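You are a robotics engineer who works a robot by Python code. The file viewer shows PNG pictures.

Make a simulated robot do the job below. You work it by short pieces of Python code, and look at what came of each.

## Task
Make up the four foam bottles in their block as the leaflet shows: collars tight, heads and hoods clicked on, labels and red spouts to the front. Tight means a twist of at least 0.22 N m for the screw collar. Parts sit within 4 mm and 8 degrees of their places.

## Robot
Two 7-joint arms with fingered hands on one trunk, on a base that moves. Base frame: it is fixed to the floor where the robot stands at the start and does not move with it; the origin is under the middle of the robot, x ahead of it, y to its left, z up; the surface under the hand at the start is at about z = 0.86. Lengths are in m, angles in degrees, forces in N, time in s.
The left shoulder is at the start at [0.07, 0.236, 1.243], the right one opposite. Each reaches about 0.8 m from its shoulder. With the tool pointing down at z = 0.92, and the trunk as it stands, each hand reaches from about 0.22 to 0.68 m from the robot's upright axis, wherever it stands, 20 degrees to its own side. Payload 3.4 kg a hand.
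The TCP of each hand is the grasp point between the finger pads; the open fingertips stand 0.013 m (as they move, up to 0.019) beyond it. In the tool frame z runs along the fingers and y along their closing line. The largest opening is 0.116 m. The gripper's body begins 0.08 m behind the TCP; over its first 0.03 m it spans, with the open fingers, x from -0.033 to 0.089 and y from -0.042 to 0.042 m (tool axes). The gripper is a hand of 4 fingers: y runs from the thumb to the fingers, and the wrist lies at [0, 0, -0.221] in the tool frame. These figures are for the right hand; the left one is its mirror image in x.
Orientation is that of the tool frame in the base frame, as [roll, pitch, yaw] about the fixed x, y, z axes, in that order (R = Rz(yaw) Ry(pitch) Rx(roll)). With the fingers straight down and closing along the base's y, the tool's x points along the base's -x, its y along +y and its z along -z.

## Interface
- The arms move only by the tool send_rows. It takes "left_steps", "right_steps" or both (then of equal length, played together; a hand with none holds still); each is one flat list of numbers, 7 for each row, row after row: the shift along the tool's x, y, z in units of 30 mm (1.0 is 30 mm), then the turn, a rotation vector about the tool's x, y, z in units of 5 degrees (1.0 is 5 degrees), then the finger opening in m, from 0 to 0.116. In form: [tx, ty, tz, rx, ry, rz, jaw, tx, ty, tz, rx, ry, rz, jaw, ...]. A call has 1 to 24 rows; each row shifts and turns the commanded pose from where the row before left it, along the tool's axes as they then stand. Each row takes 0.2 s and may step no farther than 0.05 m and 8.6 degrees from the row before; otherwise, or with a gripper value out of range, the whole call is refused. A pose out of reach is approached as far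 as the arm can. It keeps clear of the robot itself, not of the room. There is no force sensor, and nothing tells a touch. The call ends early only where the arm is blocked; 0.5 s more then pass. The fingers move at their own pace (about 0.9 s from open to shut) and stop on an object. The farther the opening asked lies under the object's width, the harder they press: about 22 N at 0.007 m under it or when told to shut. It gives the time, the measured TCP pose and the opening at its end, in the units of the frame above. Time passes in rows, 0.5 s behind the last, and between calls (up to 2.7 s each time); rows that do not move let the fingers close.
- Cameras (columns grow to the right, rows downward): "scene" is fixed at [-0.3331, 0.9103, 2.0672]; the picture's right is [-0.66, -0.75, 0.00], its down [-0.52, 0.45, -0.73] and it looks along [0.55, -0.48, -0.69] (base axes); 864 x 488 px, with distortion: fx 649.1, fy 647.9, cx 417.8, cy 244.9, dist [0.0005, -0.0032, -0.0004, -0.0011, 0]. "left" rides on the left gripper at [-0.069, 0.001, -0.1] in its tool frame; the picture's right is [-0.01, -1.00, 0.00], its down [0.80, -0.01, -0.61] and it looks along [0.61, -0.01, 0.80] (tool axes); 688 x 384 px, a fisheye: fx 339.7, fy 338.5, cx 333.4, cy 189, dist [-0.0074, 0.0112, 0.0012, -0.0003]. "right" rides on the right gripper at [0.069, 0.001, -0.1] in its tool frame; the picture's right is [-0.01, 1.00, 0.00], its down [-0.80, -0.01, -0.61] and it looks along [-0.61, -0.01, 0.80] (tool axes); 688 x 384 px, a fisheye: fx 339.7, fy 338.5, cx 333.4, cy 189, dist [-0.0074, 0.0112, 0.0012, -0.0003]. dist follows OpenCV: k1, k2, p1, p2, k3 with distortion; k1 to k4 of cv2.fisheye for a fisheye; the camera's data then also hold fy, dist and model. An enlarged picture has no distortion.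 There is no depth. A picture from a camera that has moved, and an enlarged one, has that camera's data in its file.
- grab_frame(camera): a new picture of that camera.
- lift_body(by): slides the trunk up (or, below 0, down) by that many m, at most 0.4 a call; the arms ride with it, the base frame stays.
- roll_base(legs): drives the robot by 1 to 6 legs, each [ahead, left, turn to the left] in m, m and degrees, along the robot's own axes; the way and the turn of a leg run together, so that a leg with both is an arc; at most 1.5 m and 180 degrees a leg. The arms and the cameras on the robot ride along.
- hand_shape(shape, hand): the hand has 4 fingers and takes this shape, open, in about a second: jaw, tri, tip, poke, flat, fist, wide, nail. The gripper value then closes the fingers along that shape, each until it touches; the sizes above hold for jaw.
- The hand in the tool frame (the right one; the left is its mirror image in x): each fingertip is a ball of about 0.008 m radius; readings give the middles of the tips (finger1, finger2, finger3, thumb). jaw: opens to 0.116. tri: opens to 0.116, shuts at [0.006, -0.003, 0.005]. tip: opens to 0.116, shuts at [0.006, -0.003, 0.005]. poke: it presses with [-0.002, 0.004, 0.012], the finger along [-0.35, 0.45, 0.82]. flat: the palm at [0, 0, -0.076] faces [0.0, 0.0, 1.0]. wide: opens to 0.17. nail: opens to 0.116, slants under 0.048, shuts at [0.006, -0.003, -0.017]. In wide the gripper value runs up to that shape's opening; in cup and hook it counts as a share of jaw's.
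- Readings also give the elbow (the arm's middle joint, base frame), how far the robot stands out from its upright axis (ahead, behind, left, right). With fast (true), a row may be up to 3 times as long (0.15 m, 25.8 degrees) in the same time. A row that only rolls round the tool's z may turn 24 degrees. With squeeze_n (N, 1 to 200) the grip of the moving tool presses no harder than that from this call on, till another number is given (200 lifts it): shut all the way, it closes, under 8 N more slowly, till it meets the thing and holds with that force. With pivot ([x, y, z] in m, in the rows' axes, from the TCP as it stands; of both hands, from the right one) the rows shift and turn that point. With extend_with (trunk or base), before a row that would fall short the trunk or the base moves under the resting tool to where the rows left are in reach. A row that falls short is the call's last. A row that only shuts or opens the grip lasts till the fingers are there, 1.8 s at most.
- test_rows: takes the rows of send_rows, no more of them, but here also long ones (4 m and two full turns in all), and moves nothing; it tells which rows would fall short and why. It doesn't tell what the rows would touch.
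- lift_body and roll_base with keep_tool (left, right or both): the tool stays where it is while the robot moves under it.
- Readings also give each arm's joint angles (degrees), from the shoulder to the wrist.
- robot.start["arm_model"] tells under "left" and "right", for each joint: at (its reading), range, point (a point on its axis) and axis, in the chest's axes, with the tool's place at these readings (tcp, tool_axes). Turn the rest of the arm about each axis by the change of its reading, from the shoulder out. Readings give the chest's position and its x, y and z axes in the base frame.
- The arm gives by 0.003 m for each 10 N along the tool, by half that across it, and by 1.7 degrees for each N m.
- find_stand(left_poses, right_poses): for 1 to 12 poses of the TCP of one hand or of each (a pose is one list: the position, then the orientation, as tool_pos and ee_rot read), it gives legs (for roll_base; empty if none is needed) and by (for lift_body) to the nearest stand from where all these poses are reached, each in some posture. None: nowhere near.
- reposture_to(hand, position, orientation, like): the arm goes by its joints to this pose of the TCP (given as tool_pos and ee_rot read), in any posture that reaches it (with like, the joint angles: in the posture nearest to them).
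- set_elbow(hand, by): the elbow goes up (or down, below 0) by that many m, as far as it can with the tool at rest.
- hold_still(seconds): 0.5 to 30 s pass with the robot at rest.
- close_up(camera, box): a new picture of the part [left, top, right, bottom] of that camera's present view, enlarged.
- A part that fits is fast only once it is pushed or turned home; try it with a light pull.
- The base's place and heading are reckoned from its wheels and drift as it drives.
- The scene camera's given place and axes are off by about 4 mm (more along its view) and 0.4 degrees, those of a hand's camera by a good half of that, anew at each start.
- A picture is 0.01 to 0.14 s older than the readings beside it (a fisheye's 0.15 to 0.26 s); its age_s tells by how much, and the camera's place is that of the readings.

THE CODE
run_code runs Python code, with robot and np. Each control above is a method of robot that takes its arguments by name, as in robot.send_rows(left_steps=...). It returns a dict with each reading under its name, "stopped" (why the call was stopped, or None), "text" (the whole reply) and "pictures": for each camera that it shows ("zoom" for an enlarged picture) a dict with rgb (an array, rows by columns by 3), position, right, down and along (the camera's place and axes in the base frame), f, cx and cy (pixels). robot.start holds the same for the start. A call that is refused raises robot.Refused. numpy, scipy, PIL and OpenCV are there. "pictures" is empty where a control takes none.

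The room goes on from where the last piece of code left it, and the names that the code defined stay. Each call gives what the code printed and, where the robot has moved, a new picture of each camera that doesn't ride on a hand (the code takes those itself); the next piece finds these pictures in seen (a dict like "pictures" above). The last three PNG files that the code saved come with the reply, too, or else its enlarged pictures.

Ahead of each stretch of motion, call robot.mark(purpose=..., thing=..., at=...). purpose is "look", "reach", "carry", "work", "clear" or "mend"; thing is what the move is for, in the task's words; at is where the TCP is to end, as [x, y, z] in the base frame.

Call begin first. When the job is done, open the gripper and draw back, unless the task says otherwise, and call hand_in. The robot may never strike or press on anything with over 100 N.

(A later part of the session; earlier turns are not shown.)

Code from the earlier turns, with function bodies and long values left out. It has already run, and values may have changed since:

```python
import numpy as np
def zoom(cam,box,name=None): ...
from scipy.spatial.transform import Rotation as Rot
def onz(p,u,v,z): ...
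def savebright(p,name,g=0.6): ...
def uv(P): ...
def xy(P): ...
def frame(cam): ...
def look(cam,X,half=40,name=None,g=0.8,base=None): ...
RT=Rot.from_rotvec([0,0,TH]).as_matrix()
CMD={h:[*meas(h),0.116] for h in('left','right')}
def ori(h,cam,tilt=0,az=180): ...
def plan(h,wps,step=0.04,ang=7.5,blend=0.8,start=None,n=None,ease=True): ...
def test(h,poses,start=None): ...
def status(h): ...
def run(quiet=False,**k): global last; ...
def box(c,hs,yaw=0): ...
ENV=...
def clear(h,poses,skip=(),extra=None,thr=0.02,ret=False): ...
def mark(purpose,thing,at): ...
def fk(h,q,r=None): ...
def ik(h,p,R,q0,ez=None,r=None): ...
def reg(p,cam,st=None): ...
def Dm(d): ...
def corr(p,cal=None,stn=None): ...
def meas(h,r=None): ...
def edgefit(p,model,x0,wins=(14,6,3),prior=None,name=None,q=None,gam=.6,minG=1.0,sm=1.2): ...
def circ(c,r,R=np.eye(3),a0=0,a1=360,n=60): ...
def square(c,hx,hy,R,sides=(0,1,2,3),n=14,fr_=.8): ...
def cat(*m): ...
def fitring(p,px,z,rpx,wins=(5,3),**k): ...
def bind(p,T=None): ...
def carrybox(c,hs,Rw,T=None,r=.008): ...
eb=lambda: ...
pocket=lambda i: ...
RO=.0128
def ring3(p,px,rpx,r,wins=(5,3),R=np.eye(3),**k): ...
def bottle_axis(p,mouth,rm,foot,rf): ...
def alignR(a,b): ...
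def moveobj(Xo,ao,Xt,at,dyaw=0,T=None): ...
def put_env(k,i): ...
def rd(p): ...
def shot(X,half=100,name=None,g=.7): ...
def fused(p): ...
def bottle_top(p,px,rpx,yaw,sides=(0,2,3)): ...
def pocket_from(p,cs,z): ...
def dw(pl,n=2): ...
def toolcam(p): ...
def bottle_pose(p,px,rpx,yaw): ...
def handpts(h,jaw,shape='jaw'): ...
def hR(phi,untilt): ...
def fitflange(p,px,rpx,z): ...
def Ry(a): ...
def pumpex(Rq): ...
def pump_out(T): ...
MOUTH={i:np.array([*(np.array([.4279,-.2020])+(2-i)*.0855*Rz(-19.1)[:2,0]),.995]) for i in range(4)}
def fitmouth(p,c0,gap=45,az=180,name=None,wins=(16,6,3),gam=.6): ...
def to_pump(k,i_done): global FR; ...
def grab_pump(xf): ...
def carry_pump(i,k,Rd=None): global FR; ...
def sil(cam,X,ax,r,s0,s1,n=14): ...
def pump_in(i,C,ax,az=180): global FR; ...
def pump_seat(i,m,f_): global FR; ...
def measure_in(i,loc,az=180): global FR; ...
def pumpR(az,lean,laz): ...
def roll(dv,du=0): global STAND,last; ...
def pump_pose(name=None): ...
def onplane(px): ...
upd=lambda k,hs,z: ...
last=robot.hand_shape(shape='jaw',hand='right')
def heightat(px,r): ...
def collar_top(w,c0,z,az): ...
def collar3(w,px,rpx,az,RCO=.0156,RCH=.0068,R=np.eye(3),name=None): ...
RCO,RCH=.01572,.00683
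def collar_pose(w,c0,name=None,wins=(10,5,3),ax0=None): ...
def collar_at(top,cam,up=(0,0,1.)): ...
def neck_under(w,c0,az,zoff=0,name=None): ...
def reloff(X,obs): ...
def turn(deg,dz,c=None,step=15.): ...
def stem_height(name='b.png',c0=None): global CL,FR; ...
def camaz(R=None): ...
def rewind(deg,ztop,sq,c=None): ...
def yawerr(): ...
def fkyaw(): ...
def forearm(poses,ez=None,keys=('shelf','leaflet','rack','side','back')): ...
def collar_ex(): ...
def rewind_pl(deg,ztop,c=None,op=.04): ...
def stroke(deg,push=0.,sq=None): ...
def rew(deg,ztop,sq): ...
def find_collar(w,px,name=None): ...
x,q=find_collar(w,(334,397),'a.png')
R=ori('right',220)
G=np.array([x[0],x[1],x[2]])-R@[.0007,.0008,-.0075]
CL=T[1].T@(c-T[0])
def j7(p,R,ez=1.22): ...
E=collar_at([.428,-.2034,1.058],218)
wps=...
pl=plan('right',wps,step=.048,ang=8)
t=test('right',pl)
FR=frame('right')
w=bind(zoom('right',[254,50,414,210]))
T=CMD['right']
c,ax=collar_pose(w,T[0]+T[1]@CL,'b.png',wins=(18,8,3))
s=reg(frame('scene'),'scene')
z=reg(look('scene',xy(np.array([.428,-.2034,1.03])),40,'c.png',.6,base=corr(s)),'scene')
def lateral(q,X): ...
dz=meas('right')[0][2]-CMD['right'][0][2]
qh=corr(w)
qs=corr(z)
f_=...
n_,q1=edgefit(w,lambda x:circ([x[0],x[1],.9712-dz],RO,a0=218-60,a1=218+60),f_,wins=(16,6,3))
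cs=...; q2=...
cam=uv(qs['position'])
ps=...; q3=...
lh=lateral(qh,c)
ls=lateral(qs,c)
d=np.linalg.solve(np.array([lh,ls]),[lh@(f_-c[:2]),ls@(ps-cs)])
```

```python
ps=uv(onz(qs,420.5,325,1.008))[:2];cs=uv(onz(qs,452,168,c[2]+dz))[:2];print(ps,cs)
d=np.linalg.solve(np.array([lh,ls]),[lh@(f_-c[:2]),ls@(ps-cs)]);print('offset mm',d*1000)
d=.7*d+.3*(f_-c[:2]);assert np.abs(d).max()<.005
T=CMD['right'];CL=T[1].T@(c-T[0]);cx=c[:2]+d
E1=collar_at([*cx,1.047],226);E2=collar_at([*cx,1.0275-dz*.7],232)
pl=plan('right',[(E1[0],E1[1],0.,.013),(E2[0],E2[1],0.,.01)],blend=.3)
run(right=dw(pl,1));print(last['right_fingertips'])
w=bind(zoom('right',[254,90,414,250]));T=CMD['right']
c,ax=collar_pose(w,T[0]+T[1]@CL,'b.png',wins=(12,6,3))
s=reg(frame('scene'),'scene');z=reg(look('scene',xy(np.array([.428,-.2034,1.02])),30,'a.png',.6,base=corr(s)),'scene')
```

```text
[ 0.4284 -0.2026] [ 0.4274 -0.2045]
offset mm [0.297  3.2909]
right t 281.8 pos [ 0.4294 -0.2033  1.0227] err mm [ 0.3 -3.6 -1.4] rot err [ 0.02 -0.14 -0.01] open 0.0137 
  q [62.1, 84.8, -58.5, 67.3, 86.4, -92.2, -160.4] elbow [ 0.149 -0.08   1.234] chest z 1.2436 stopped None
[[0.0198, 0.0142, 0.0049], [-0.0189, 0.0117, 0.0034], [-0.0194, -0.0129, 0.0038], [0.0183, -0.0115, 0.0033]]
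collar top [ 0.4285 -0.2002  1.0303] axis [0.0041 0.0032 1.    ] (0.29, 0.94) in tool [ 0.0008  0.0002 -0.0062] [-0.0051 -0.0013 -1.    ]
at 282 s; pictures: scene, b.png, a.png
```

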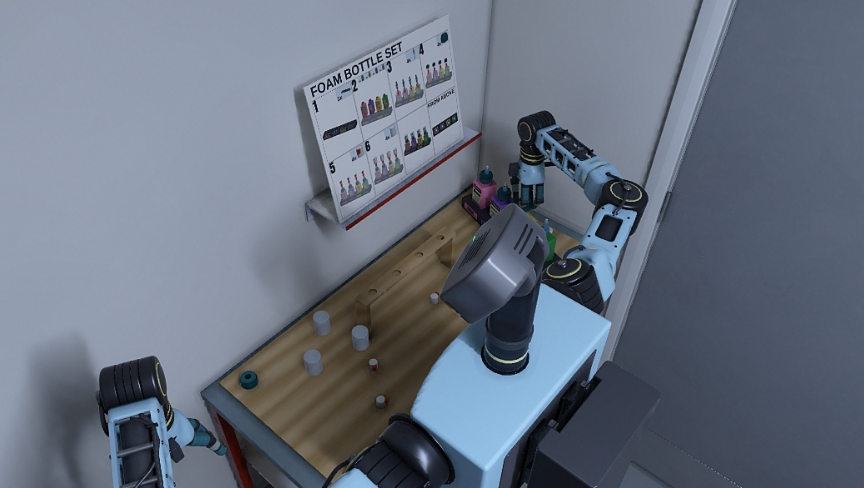

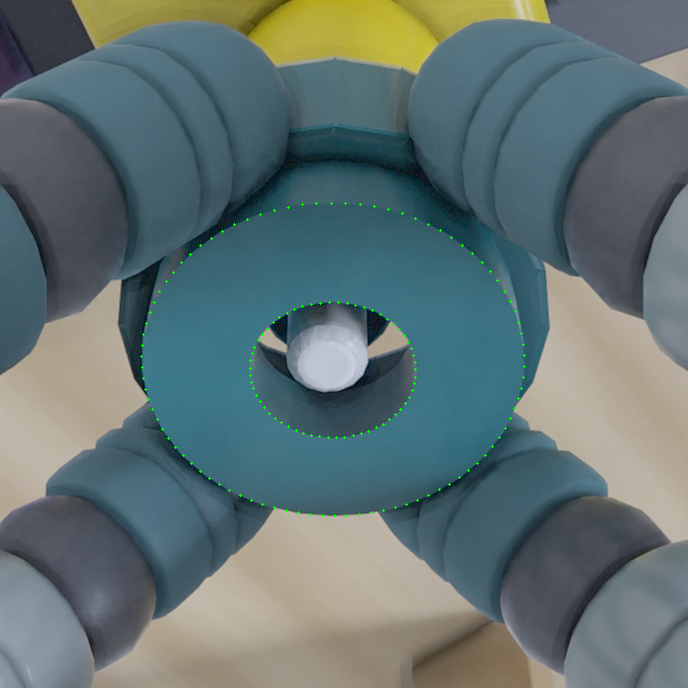

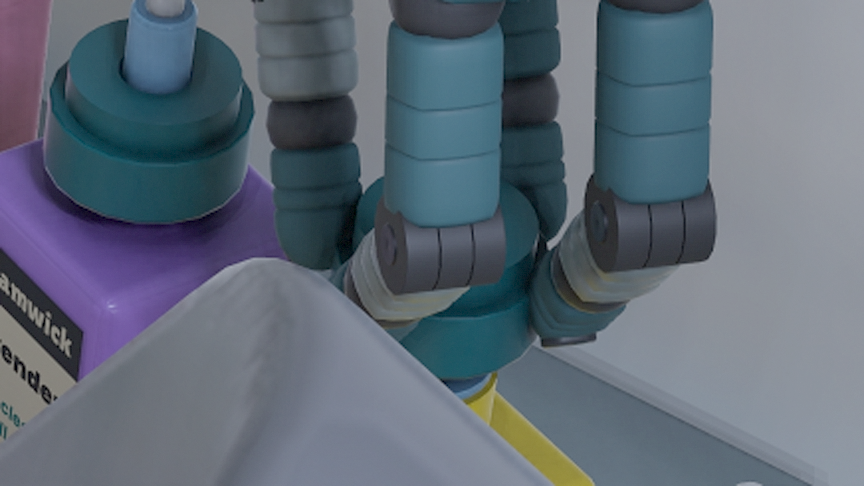

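```python
T=CMD['right'];sh=T[1]@np.array([0,-.0005,0]);cx=c[:2]+sh[:2]
p1=T[0]+sh+[0,0,-.002];p2=p1+[0,0,-.0055]
run(right=dw([(p1,T[1],0.),(p2,T[1],0.)],1))
w=bind(zoom('right',[254,90,414,250]));T=CMD['right']
c,ax=collar_pose(w,T[0]+T[1]@CL,'b.png',wins=(12,6,3))
```

```text
right t 282.7 pos [ 0.4294 -0.2008  1.0149] err mm [-0.2 -0.9 -1.7] rot err [ 0.1  -0.2  -0.01] open 0.0137 
  q [61.1, 84.9, -59.0, 67.6, 87.0, -90.8, -160.2] elbow [ 0.148 -0.081  1.232] chest z 1.2436 stopped None
collar top [ 0.429  -0.2004  1.0227] axis [0.0031 0.0012 1.    ] (0.33, 0.81) in tool [ 0.0007  0.0002 -0.0061] [-0.0029 -0.0017 -1.    ]
at 283 s; pictures: scene, b.png
```

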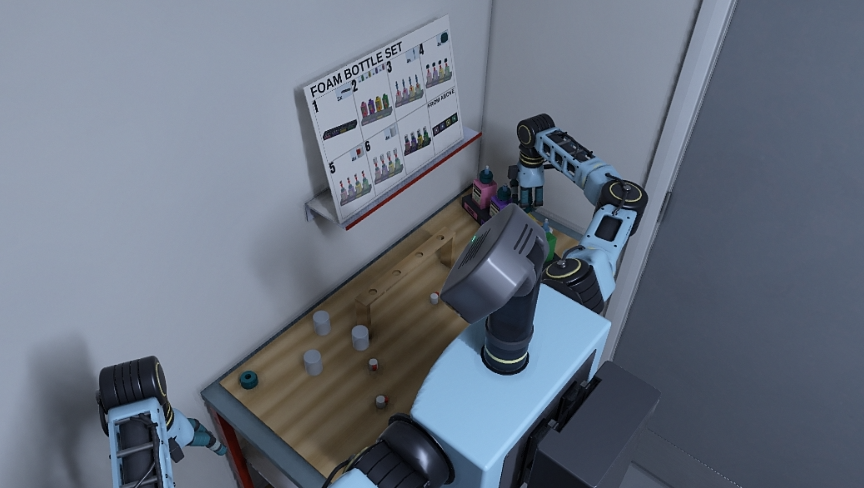

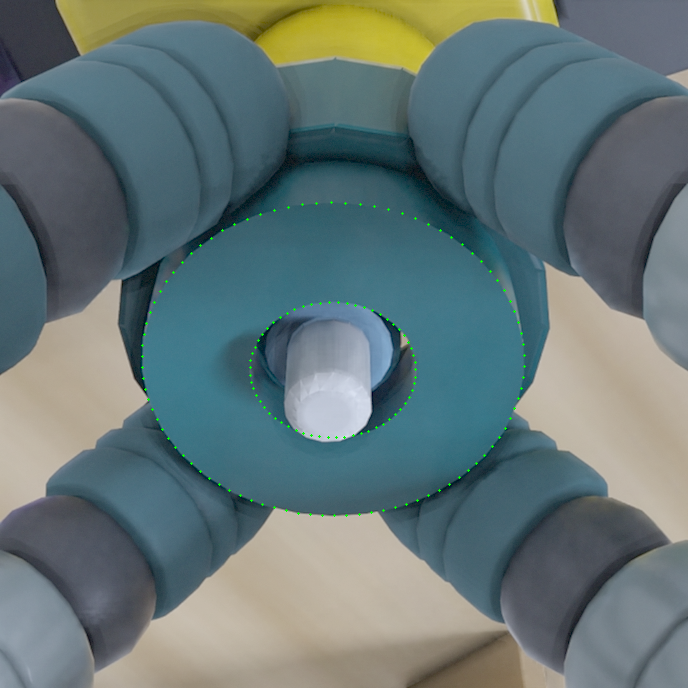

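```python
T=CMD['right'];sh=T[1]@np.array([0,-.0003,0]);cx=c[:2]+sh[:2]
p1=T[0]+sh+[0,0,-.0055];p2=p1+[0,0,-.0055]
run(right=dw([(p1,T[1],0.),(p2,T[1],0.)],1))
x,h=stem_height('a.png');e=meas('right')[0][2]-CMD['right'][0][2]
if .0152<h<.0175 and e<.002:
    mark('work','collar on the lemon bottle',CMD['right'][0])
    stroke(324,.0015,sq=7)
    x,h=stem_height('b.png')
```

```text
right t 283.8 pos [ 0.429  -0.2018  1.0097] err mm [-0.7 -1.6  4.1] rot err [-0.26 -0.17 -0.11] open 0.015 
  q [60.3, 84.4, -59.3, 67.0, 87.0, -89.7, -160.3] elbow [ 0.151 -0.078  1.231] chest z 1.2433 stopped None
collar in tool [ 0.0007 -0.0003 -0.0073] (1.29, 0.52) stem over collar 11.36 mm (0.13, 1.0)
at 284 s; pictures: scene, a.png
```

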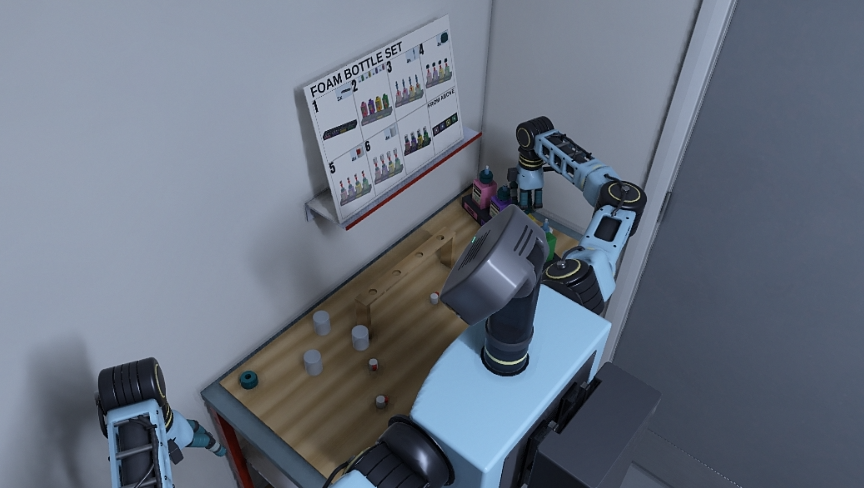

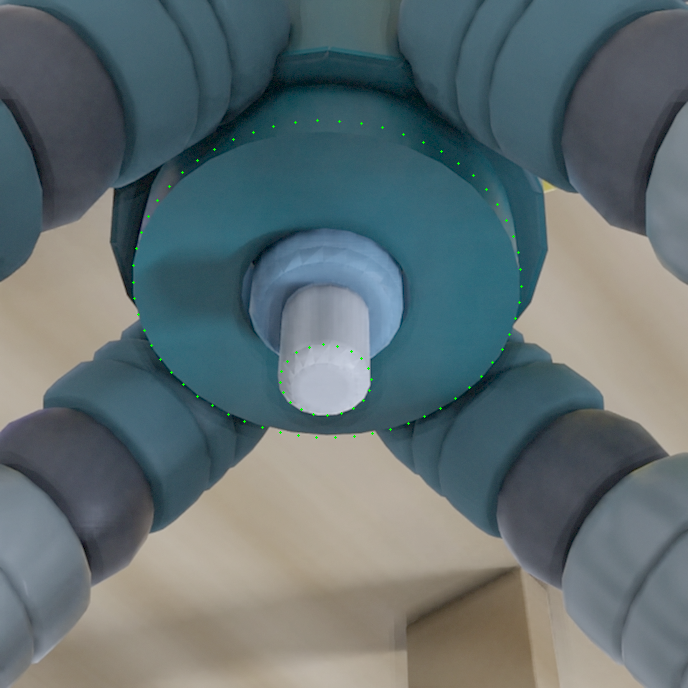

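```python
w=bind(zoom('right',[254,90,414,250]));T=CMD['right']
c2,ax2=collar_pose(w,T[0]+T[1]@CL,'b.png',wins=(16,8,3))
print(last['right_fingertips'])
s=reg(frame('scene'),'scene');z=reg(look('scene',xy(np.array([.428,-.2034,1.0])),24,'a.png',.6,base=corr(s)),'scene')
```

```text
collar top [ 0.4299 -0.2006  1.013 ] axis [0.0496 0.0301 0.9983] (0.34, 0.75) in tool [ 0.0003 -0.0004 -0.0074] [-0.0543 -0.0206 -0.9983]
[[0.0191, 0.013, 0.0019], [-0.0194, 0.0102, 0.0032], [-0.0192, -0.0134, 0.004], [0.0183, -0.0115, 0.0033]]
at 284 s; pictures: b.png, a.png
```

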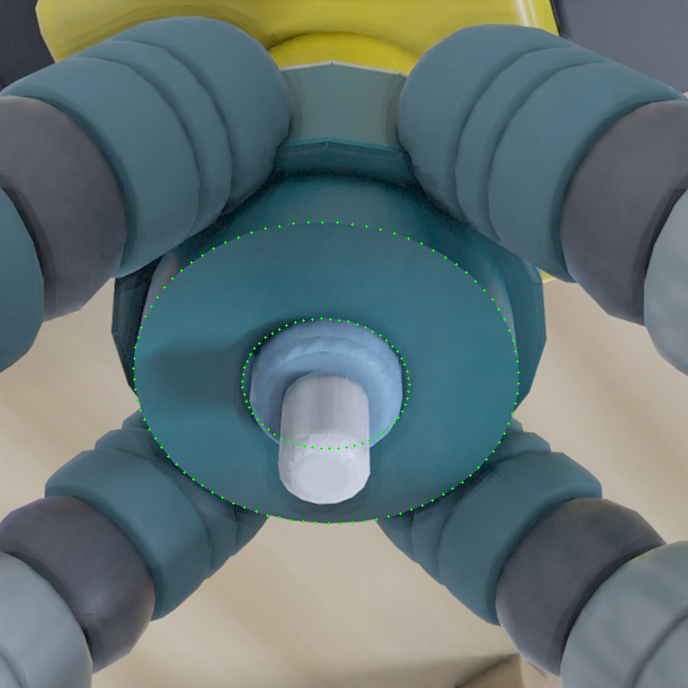

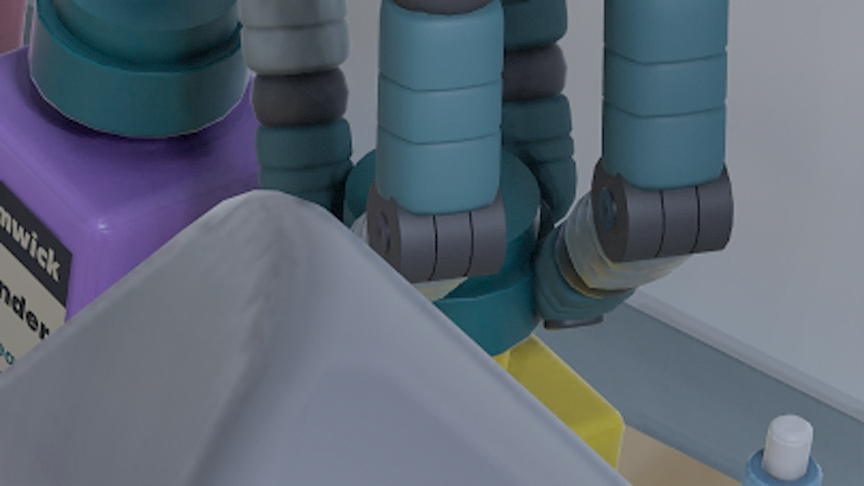

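```python
T=CMD['right'];sh=np.array([-.00125,-.0002,0]);cx=cx+sh[:2]
mark('mend','collar for the lemon bottle',T[0]+sh)
p1=T[0]+sh*.5+[0,0,.006];p2=T[0]+sh+[0,0,.006];p3=T[0]+sh+[0,0,.002]
run(right=dw([(p1,T[1],0.),(p2,T[1],0.),(p2,T[1],0.),(p3,T[1],0.)],1))
w=bind(zoom('right',[254,90,414,250]));T=CMD['right']
c2,ax2=collar_pose(w,T[0]+T[1]@CL,'b.png',wins=(16,8,3))
x,h=stem_height(None)
```

```text
right t 285.1 pos [ 0.4303 -0.2013  1.0064] err mm [ 1.8 -0.9 -1.2] rot err [ 0.03 -0.28 -0.01] open 0.0149 
  q [60.0, 84.8, -59.3, 67.4, 87.4, -89.5, -160.3] elbow [ 0.145 -0.079  1.231] chest z 1.244 stopped None
collar top [ 0.4283 -0.2009  1.0145] axis [0.0245 0.0238 0.9994] (0.4, 0.75) in tool [ 0.0006 -0.0002 -0.0069] [-0.0338 -0.0047 -0.9994]
collar in tool [-0.     -0.0002 -0.0062] (0.84, 0.7) stem over collar 12.34 mm (0.15, 1.0)
at 285 s; pictures: scene, b.png
```

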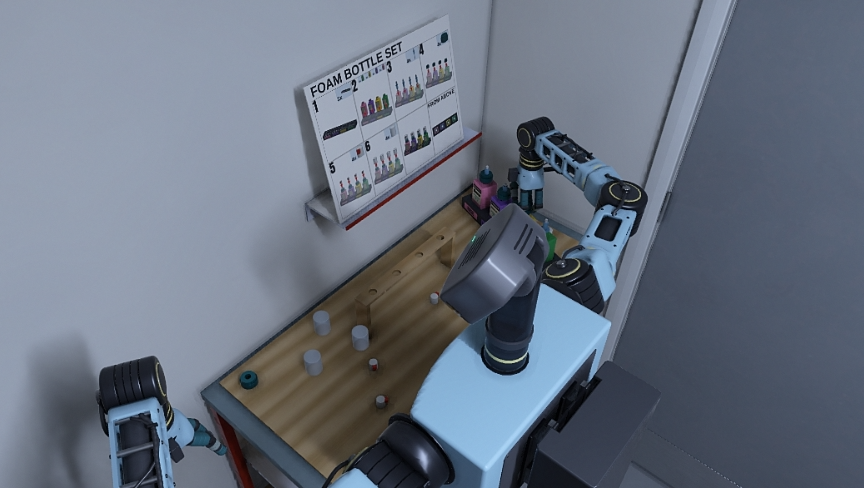

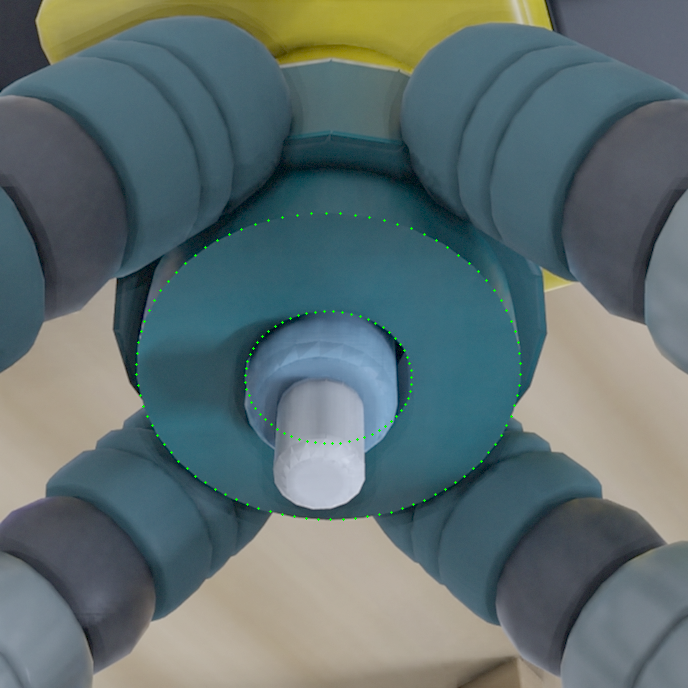

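```python
T=CMD['right'];CL=T[1].T@(c2-T[0]);AL=T[1].T@(ax2*.7+np.array([0,0,.3]));AL/=np.linalg.norm(AL)
mid=c2-ax2*.012;cx=mid[:2].copy()
E=collar_at([*cx,c2[2]-.0048],232)
mark('carry','collar for the lemon bottle',E[0])
run(right=dw(plan('right',[(E[0],E[1],0.)],step=.003),1))
x,h=stem_height('a.png');e=meas('right')[0][2]-CMD['right'][0][2]
if .0152<h<.0175 and e<.002:
    mark('work','collar on the lemon bottle',CMD['right'][0])
    stroke(324,.0012,sq=7)
    x,h=stem_height('b.png')
```

```text
right t 286.0 pos [ 0.4279 -0.2034  1.0029] err mm [-0.4 -2.8  0.1] rot err [ 0.06 -0.32 -0.02] open 0.0149 
  q [59.1, 85.3, -59.4, 66.9, 89.3, -87.9, -161.2] elbow [ 0.145 -0.082  1.232] chest z 1.2443 stopped None
collar in tool [ 0.0005 -0.0002 -0.0068] (0.27, 0.9) stem over collar 17.09 mm (0.32, 0.9)
right t 291.1 pos [ 0.4292 -0.2017  1.0001] err mm [ 1.4 -1.3  1.2] rot err [ 0.03 -0.31  0.38] open 0.0147 
  q [52.8, 84.2, -52.4, 65.8, 88.1, -88.8, 161.9] elbow [ 0.148 -0.079  1.232] chest z 1.2461 stopped None
[[0.0193, 0.0132, 0.0025], [-0.0182, 0.0113, 0.003], [-0.0184, -0.013, 0.0046], [0.0191, -0.0115, 0.0045]] fk yaw 0.42
collar in tool [ 0.0006  0.0001 -0.0073] (0.47, 0.86) stem over collar 19.11 mm (0.66, 0.83)
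at 291 s; pictures: scene, a.png, b.png
```

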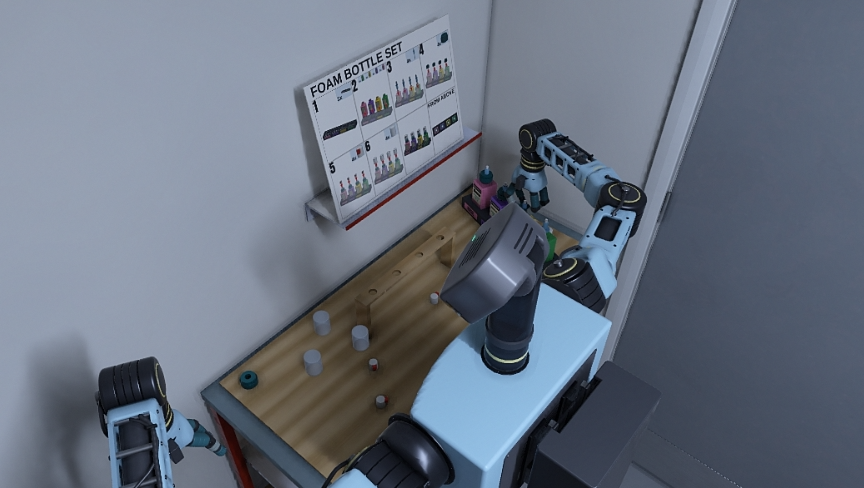

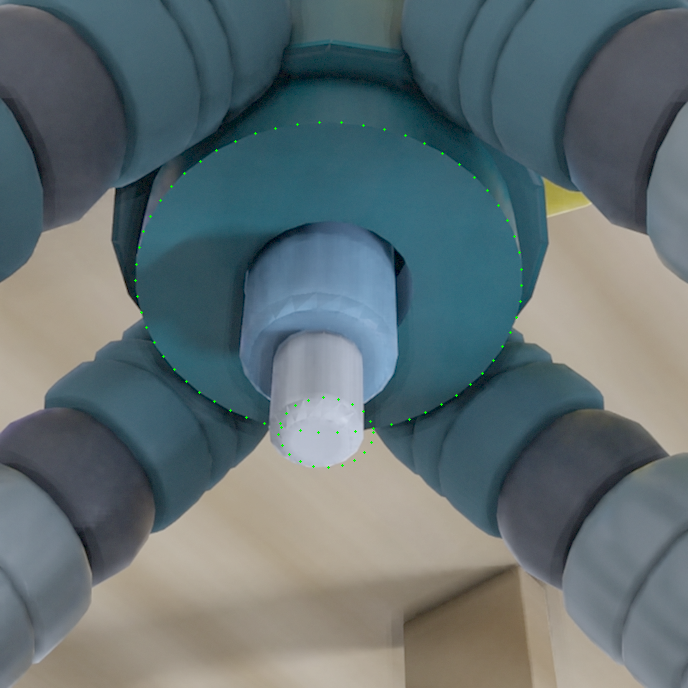

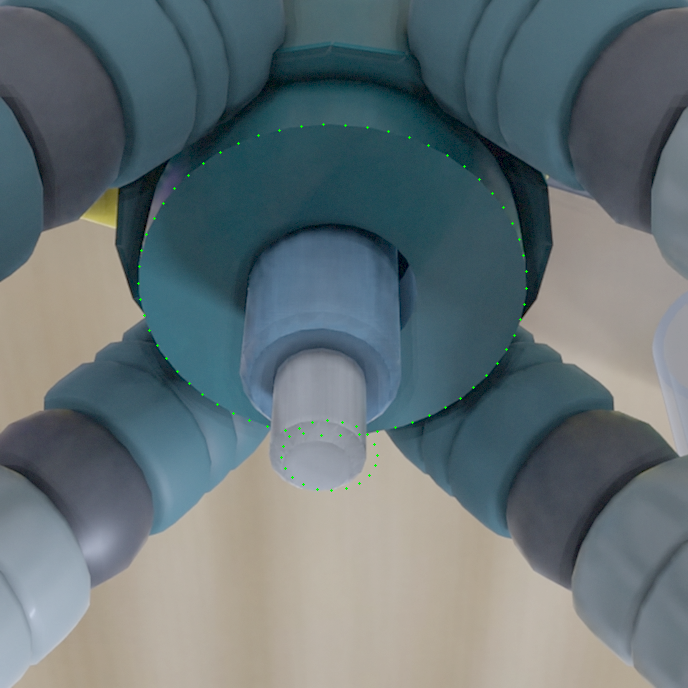

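```python
rew(324,1.0083,6)
stroke(324,.0003)
x,h=stem_height('a.png');print(x)
if .0208<h<.0223:
    rew(200,1.0056,13);y0=yawerr()
    stroke(85,0.)
    x,h=stem_height('b.png')
```

```text
right t 297.3 pos [ 0.4293 -0.2037  0.998 ] err mm [ 0.7 -2.1 -1.5] rot err [ 0.16 -0.12 -0.01] open 0.0171 
  q [50.3, 83.4, -49.7, 66.1, 86.0, -89.0, -161.0] elbow [ 0.152 -0.081  1.227] chest z 1.2481 stopped None
[[0.0185, 0.0158, 0.0038], [-0.0189, 0.0178, 0.0039], [-0.0192, -0.0156, 0.0042], [0.0194, -0.0152, 0.0039]]
right t 302.5 pos [ 0.4306 -0.2035  0.995 ] err mm [ 1.9 -2.3 -1.5] rot err [0.4  0.09 0.19] open 0.0183 
  q [46.1, 83.0, -45.2, 66.1, 85.5, -89.0, 162.8] elbow [ 0.148 -0.081  1.225] chest z 1.2485 stopped None
[[0.0192, 0.0149, 0.0038], [-0.0194, 0.016, 0.004], [-0.0184, -0.0153, 0.0047], [0.0192, -0.0139, 0.0045]] fk yaw 0.25
collar in tool [ 0.0008  0.0007 -0.0049] (1.17, 0.33) stem over collar 27.83 mm (0.86, 0.6)
[ 0.428  -0.202   1.0014]
at 303 s; pictures: scene, a.png
```

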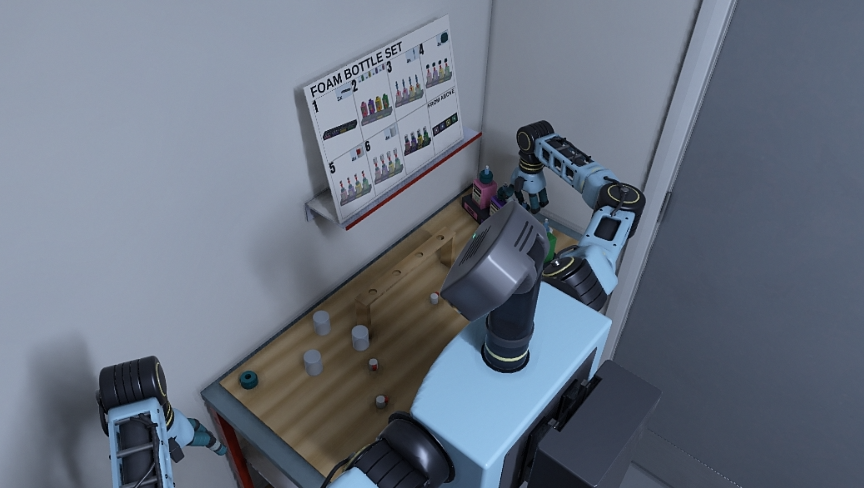

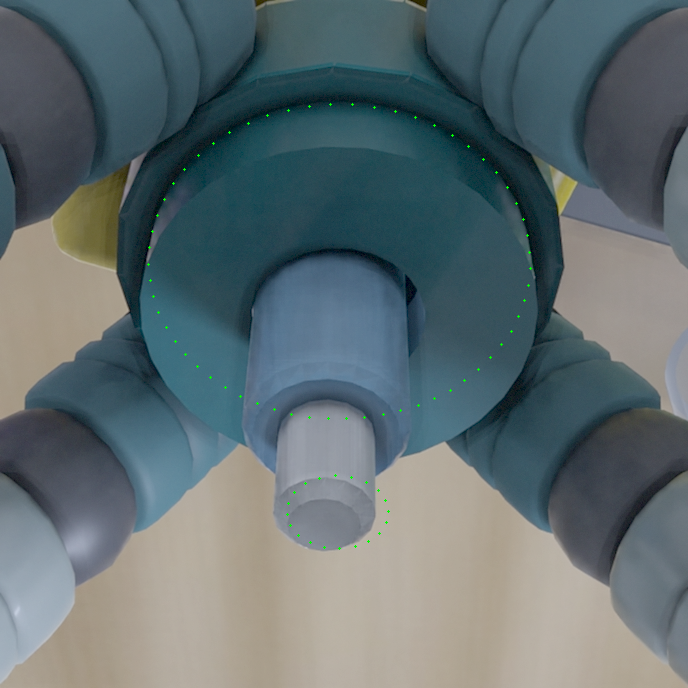

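```python
T=CMD['right'];x,h=stem_height('a.png',c0=T[0]+T[1]@np.array([.0007,.0003,-.0115]));print(x)
if .0208<h<.0223:
    CL=np.array([.0007,.0005,-.009])
    rew(200,x[2],13);y0=yawerr()
    stroke(85,0.)
    x,h=stem_height('b.png')
```

```text
collar in tool [ 0.0004  0.0007 -0.0107] (0.47, 0.83) stem over collar 21.77 mm (0.52, 0.97)
[ 0.428  -0.2016  1.0072]
right t 307.1 pos [ 0.4283 -0.2024  0.9983] err mm [ 1.  -1.  -0.1] rot err [ 0.38  0.12 -0.11] open 0.0158 
  q [42.7, 83.2, -41.4, 66.8, 85.2, -89.5, -36.8] elbow [ 0.148 -0.077  1.225] chest z 1.2484 stopped None
[[0.0185, 0.0172, 0.0055], [-0.0201, 0.0173, 0.0045], [-0.0184, -0.0153, 0.0047], [0.0174, -0.0147, 0.0039]]
right t 309.3 pos [ 0.4297 -0.2023  0.9964] err mm [ 1.9 -1.7 -1.3] rot err [ 0.26 -0.11  0.19] open 0.0149 
  q [43.3, 83.3, -42.6, 66.8, 85.5, -88.8, 48.0] elbow [ 0.148 -0.082  1.226] chest z 1.2504 stopped None
[[0.0184, 0.0147, 0.0041], [-0.0193, 0.0158, 0.004], [-0.0184, -0.0153, 0.0047], [0.0207, -0.0122, 0.0036]] fk yaw 0.32
collar in tool [-0.0001  0.0009 -0.0082] (0.3, 0.88) stem over collar 22.11 mm (0.99, 0.77)
at 309 s; pictures: scene, a.png, b.png
```

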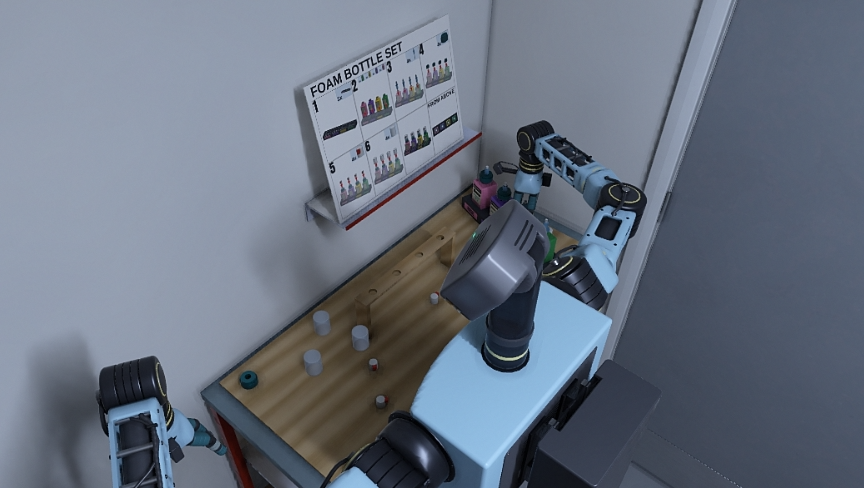

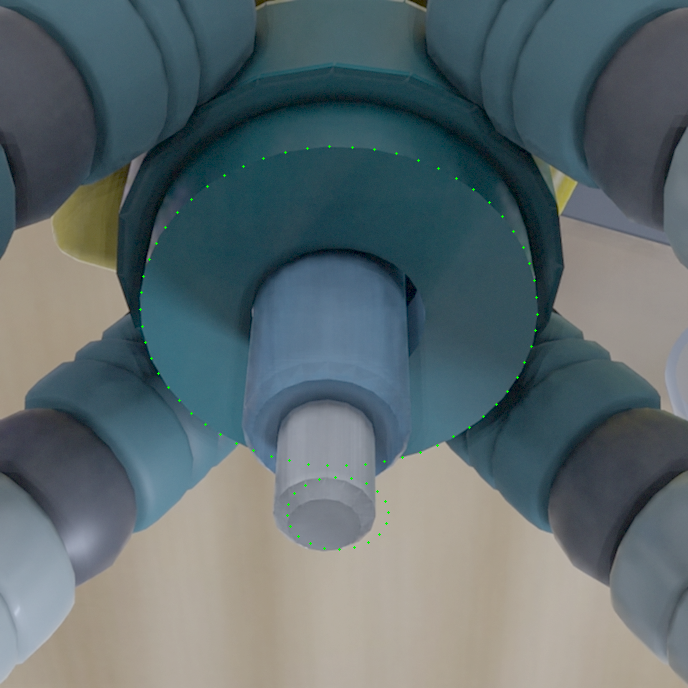

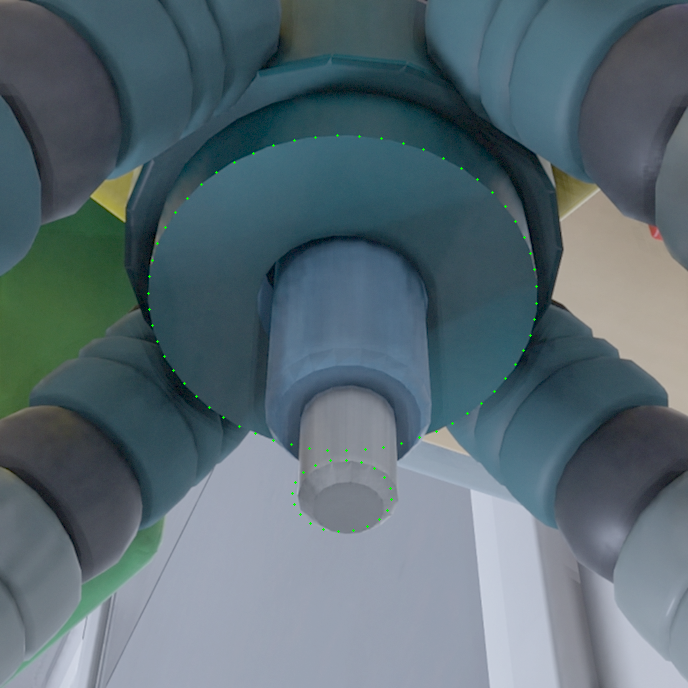

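```python
def tighten(stepdeg=20,nmax=4,thr=.75):
    for k in range(nmax):
        run(right=dw(turn(stepdeg,.0001,step=7),1),quiet=True)
        y=(yawerr()+fkyaw()[2])/2;print('lag',yawerr().round(2),fkyaw()[2].round(2),last['right_fingertips'],'J7',last['right_joint angles'][6])
        if y>thr: break
tighten()
x,h=stem_height('b.png');status('right')
```

```text
lag 0.59 0.72 [[0.0192, 0.0145, 0.0037], [-0.0193, 0.0158, 0.004], [-0.0192, -0.014, 0.0036], [0.0199, -0.0117, 0.0037]] J7 67.6
lag 0.99 1.07 [[0.0184, 0.013, 0.004], [-0.0194, 0.0157, 0.0043], [-0.0187, -0.0119, 0.004], [0.02, -0.0124, 0.0039]] J7 87.3
collar in tool [ 0.0004  0.0013 -0.0085] (0.42, 0.83) stem over collar 22.16 mm (0.16, 1.0)
right t 312.7 pos [ 0.4287 -0.2025  0.9974] err mm [ 0.5 -1.9 -0.1] rot err [ 0.58 -0.17  0.99] open 0.014 
  q [42.1, 83.5, -41.3, 67.1, 85.7, -88.9, 87.3] elbow [ 0.147 -0.076  1.227] chest z 1.249 stopped None
at 313 s; pictures: scene, b.png
```

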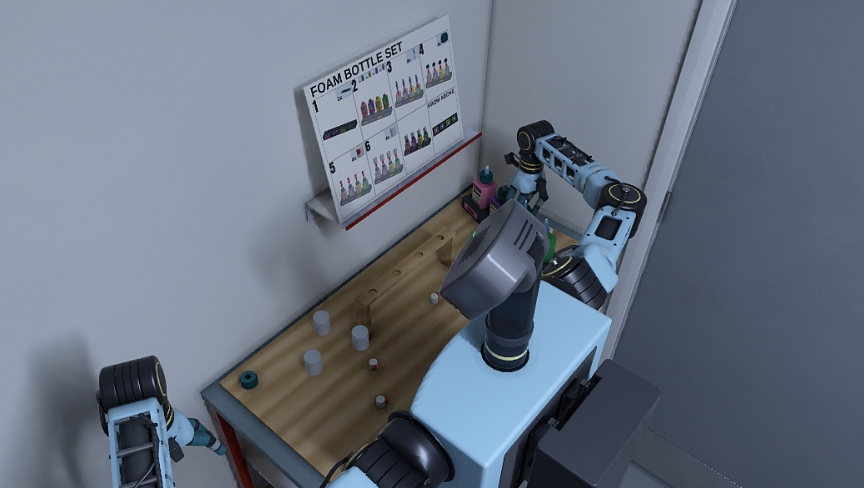

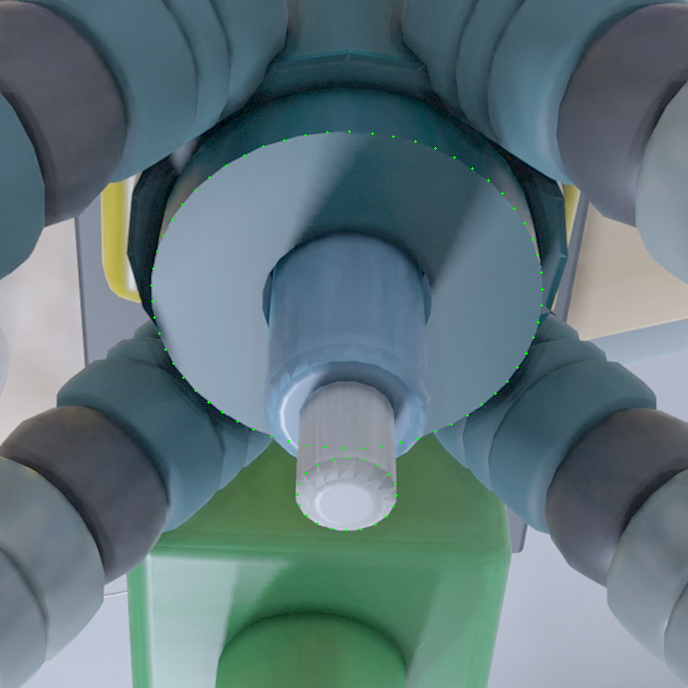

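```python
MOUTH[2]=np.array([.4285,-.2025,.9937]);ENV['coll2']=box([.4285,-.2025,.994],[.014,.014,.011],-19)
q=np.array(last['right_joint angles']);p,R,pts,ax=fk('right',q);print(pts.round(3))
L1=np.linalg.norm(pts[3]-pts[1]);L2=np.linalg.norm(pts[5]-pts[3]);print(L1,L2)
for tl in (0,4,7,10,13):
    R=ori('right',200,tl,215);G=(np.array([.627,.549,.8805])-R@[0,0,.0045],R,.048)
    pl=plan('right',[([.42,.0,1.06],ori('right',90),.048),([.5,.45,1.0],ori('right',180,tl,215),.048),G],step=.1,ang=20)
    print(tl,test('right',pl)[:420].replace('\n',' | '))
r=robot.find_stand(right_poses=[[*map(float,xy(np.array([.627,.549,.885]))),*map(float,Rot.from_matrix(RT@ori('right',200)).as_euler('xyz',degrees=True))]]);print(r['text'] if isinstance(r,dict) else r)
```

```text
[[ 0.099  0.254  1.249]
 [ 0.099  0.187  1.249]
 [ 0.105  0.106  1.242]
 [ 0.148 -0.082  1.226]
 [ 0.231 -0.14   1.221]
 [ 0.426 -0.206  1.218]
 [ 0.427 -0.206  1.163]]
0.2749956197512163 0.30477149289122685
0 right hand would fall short: row 12, 13 (row 12: joint 2 at its end (1 is at the shoulder); short by 0.032 m and 3.0 degrees; no clear posture reaches the last pose from here; it does with the base 0.071 m ahead and 0.071 to the left and the trunk moved by -0.15; with extend_with the robot looks for a place from which the rows are in reach) | right fingertips at the last pose, as now bent (base frame): [[0.521, 0.632, 
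4 right hand would fall short: row 12, 13 (row 12: the arm would meet the robot's body; short by 0.015 m and 2.0 degrees; no clear posture reaches the last pose from here; it does with the base 0.071 m ahead and 0.071 to the left and the trunk moved by -0.15; with extend_with the robot looks for a place from which the rows are in reach) | right fingertips at the last pose, as now bent (base frame): [[0.521, 0.632, 0.883]
7 right hand would fall short: row 12, 13 (row 12: the arm would meet the robot's body; short by 0.003 m and 0.0 degrees; no clear posture reaches the last pose from here; it does with the base 0.071 m ahead and 0.071 to the left; it does with the tool turned by [14.0, -26.0, -1.0] degrees about the base axes; with extend_with the robot looks for a place from which the rows are in reach) | right fingertips at the last po
10 right hand would fall short: row 13 (row 13: the arm would meet the robot's body; short by 0.043 m and 4.0 degrees; no clear posture reaches the last pose from here; it does with the base 0.1 m ahead and 0.0 to the left; it does with the tool turned by [14.0, -26.0, -1.0] degrees about the base axes; with extend_with the robot looks for a place from which the rows are in reach) | right fingertips at the last pose, as n
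13 right hand would fall short: row 13 (row 13: the arm would meet the robot's body; short by 0.031 m and 3.0 degrees; no clear posture reaches the last pose from here; it does with the base 0.1 m ahead and 0.0 to the left; it does with the tool turned by [28.0, -9.0, 3.0] degrees about the base axes; with extend_with the robot looks for a place from which the rows are in reach) | right fingertips at the last pose, as now
legs: [[0.0, 0.3, 0.0], [0.0, 0.0, 30.0]]
by: 0.0
at 313 s; pictures: scene
```

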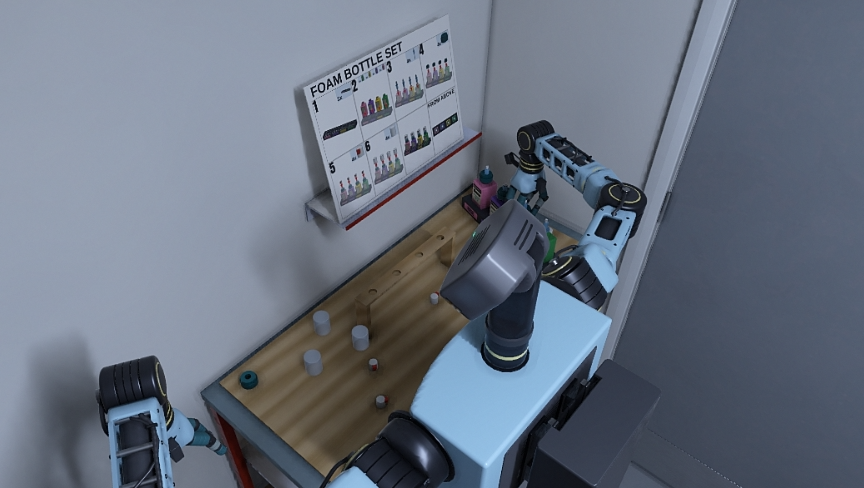

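```python
L=reg(frame('left'),'left');savebright(L,'a.png',.7)
print(uv(L['position']),RT.T@np.array(L['along']),RT.T@np.array(L['right']))
print(last['stands out'])
s=reg(frame('scene'),'scene');z=zoom('scene',[0,244,432,488]);savebright(z,'b.png',.7)
```

```text
[0.4603 0.8112 1.2422] [-0.6096 -0.0038 -0.7927] [ 0.0056 -0.9999  0.0004]
[0.496, 0.263, 0.573, 0.688]
at 313 s; pictures: a.png, b.png
```

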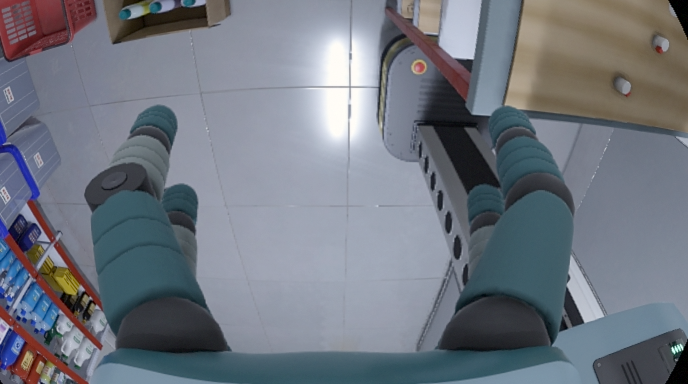

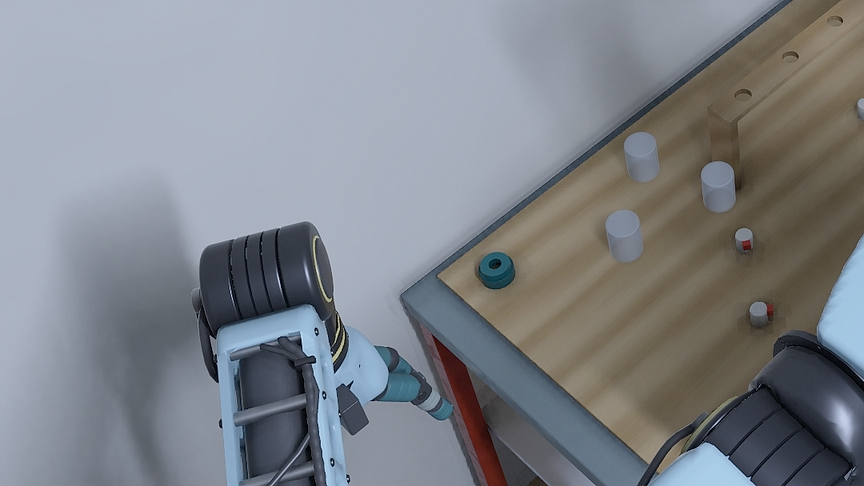

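```python
T=CMD['right'];S0=[T[0].copy(),T[1],.048];a0=camaz();print(a0)
wps=[(T[0]+[0,0,.045],ori('right',a0+4),.048,.025),([.425,-.16,1.062],ori('right',25),.048),([.42,-.06,1.05],ori('right',80),.048)]
pl=plan('right',wps,start=S0,step=.045,ang=14)
clear('right',pl,thr=.025);t=test('right',pl);assert 'every row' in t,t
mark('clear','collar on the lemon bottle',pl[-1][0])
run(right=[tuple(S0)]+pl,fast=True)
mark('reach','collar for the jasmine bottle',[.625,.548,.925])
roll(.27)
wps=[([.47,.42,1.02],ori('right',140),.048),([.60,.54,.96],ori('right',180),.048),([.623,.548,.925],ori('right',185),.048,.03)]
pl=plan('right',wps,step=.05,ang=14)
clear('right',pl,thr=.035);forearm(pl,ez=1.19);t=test('right',pl+plan('right',[([.626,.549,.883],None,None)],start=pl[-1]));print(t)
```

```text
-16.997766218335972
clear: {'yellow': (0.0236, 0, [0.019, 0.032, 0.005]), 'yellowN': (0.0113, 0, [-0.019, 0.032, 0.005]), 'in2': (0.0136, 3, [-0.019, 0.032, 0.005]), 'coll2': (0.0072, 0, [0.019, 0.032, 0.005])}
right t 317.3 pos [ 0.4207 -0.0618  1.0508] err mm [ 0.7 -1.8  0.8] rot err [ 0.25  0.26 -0.01] open 0.0491 
  q [41.7, 93.3, -39.5, 101.4, 93.2, -91.8, 19.0] elbow [ 0.114 -0.082  1.263] chest z 1.2511 stopped None
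base [0.0307 0.6837 0.    ] 7.5 None
right t 320.0 pos [0.419  0.1925 1.0509] err mm [0. 0. 0.] rot err [ 0.  0. -0.] open 0.0491 
  q [41.7, 93.6, -39.6, 101.6, 93.2, -91.3, 19.1] elbow [0.112 0.174 1.266] chest z 1.2496 stopped None
clear: {'back': (0.0251, 10, [-0.032, 0.0, -0.14]), 'collC': (0.0203, 10, [-0.019, -0.032, 0.005])}
forearm {'shelf': (0.096, 3), 'leaflet': (0.102, 2), 'rack': (0.19, 7), 'side': (0.488, 0), 'back': (0.029, 10)} 
 qmin [   8.   15.  -86.   50.   76. -106.  -60.] qmax [ 77.  76.   5. 112.  81. -83.  16.] end [ 77.  15. -86.  50.  80. -83. -60.]
every row is in reach
right fingertips at the last pose, as now bent (base frame): [[0.518, 0.658, 0.879], [0.555, 0.666, 0.879], [0.57, 0.604, 0.878], [0.532, 0.595, 0.879]]
at 320 s; pictures: scene
```

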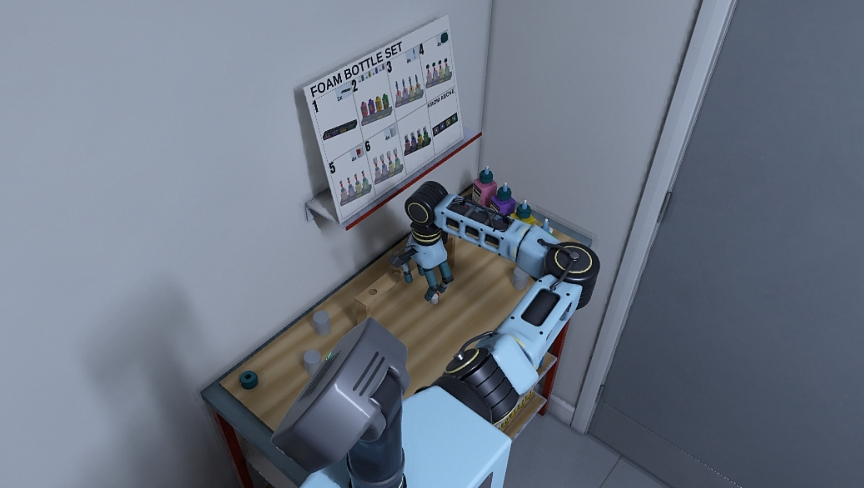

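```python
s=reg(frame('scene'),'scene');zC=reg(look('scene',xy(np.array([.625,.548,.889])),24,None,.7,base=corr(s)),'scene')
yC,ql=edgefit(zC,lambda x:cat(circ([x[0],x[1],.8895],RCO),circ([x[0],x[1],.8895],RCH,n=20)),[.625,.548],wins=(20,8,4));print('scene collC',yC,ql)
run(right=dw(pl),fast=True)
FR=frame('right');savebright(FR,'a.png',.6)
w=shot([.625,.548,.889],70,'b.png',.6)
```

```text
scene collC [0.6239 0.5468] (1.16, 0.64)
right t 323.4 pos [0.6261 0.5483 0.9268] err mm [3.1 0.3 1.8] rot err [-0.07 -0.31 -0.01] open 0.049 
  q [68.1, 14.7, -66.4, 52.7, 62.5, -90.2, -61.9] elbow [0.353 0.404 1.158] chest z 1.2506 stopped None
at 323 s; pictures: scene, a.png, b.png
```

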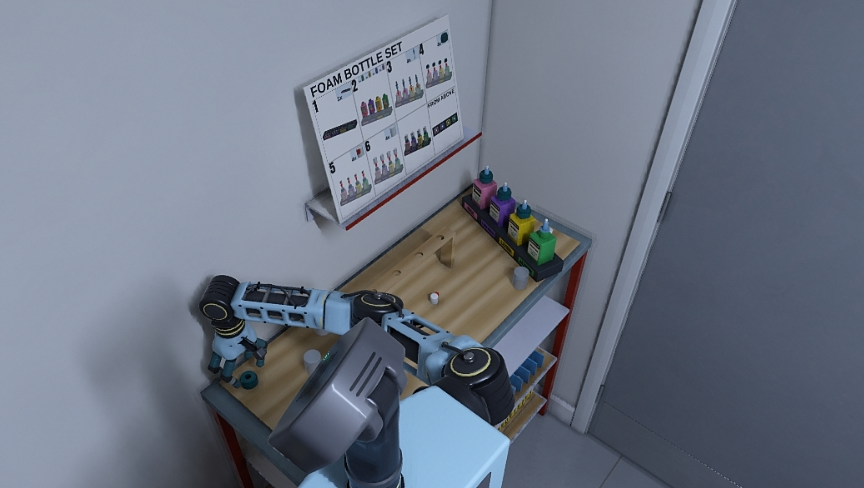

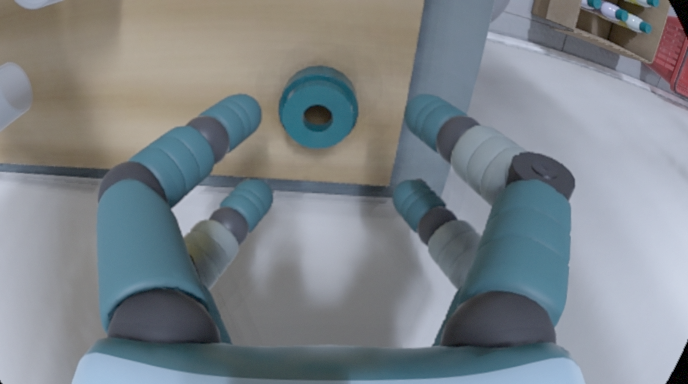

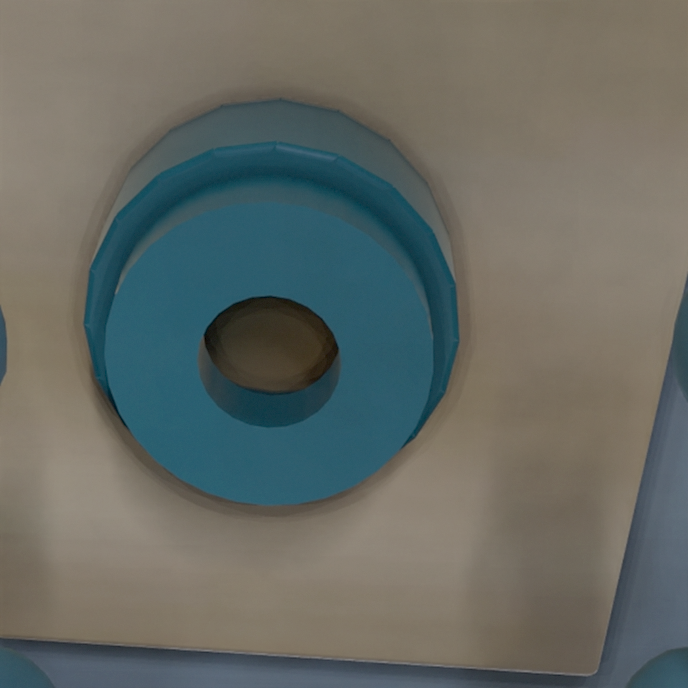

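```python
s=reg(frame('scene'),'scene')
ZB=reg(look('scene',xy(np.array([.46,-.21,.94])),100,'c.png',.7,base=corr(s)),'scene')
ZJ=reg(look('scene',xy(np.array([.3485,-.175,1.0])),24,None,.7,base=corr(s)),'scene')
ZL=reg(look('scene',xy(np.array([.4285,-.2025,1.0])),24,None,.7,base=corr(s)),'scene')
ZH4=reg(look('scene',xy(np.array([.343,-.086,.89])),24,None,.7,base=corr(s)),'scene')
ZHC=reg(look('scene',xy(np.array([.469,.099,.88])),20,None,.7,base=corr(s)),'scene')
x,q=find_collar(w,(270,361),'a.png')
assert abs(x[2]-.890)<.005
T=CMD['right'];R=ori('right',185);G=np.array([x[0],x[1],x[2]])-R@[.0007,.0008,-.0082]
print(G)
mark('reach','collar for the jasmine bottle',G)
pl=plan('right',[(G,R,.048)],step=.016)
run(right=dw(pl,1)+[(G,R,0.)],squeeze_n=11);print(last['right_fingertips'])
w=bind(zoom('right',[254,90,414,250]))
c,ax=collar_pose(w,x,'b.png',wins=(18,8,3))
```

```text
guess [0.6211 0.5419 0.89  ] fit [0.6219 0.5418 0.8887] (0.16, 0.97)
[0.6227 0.541  0.8805]
right t 325.5 pos [0.6232 0.5428 0.8818] err mm [0.5 1.7 1.3] rot err [ 0.03 -0.4  -0.01] open 0.0274 
  q [64.8, 14.0, -66.4, 49.4, 60.7, -85.8, -64.1] elbow [0.347 0.404 1.14 ] chest z 1.2442 stopped None
[[0.0188, 0.022, 0.0043], [-0.019, 0.0251, 0.0052], [-0.0188, -0.0212, 0.0035], [0.0191, -0.0196, 0.0039]]
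collar top [0.623  0.542  0.8886] axis [0.0063 0.0021 1.    ] (0.22, 0.97) in tool [-0.0004  0.0009 -0.0081] [-0.0064  0.0015 -1.    ]
at 326 s; pictures: scene, c.png, a.png, b.png
```

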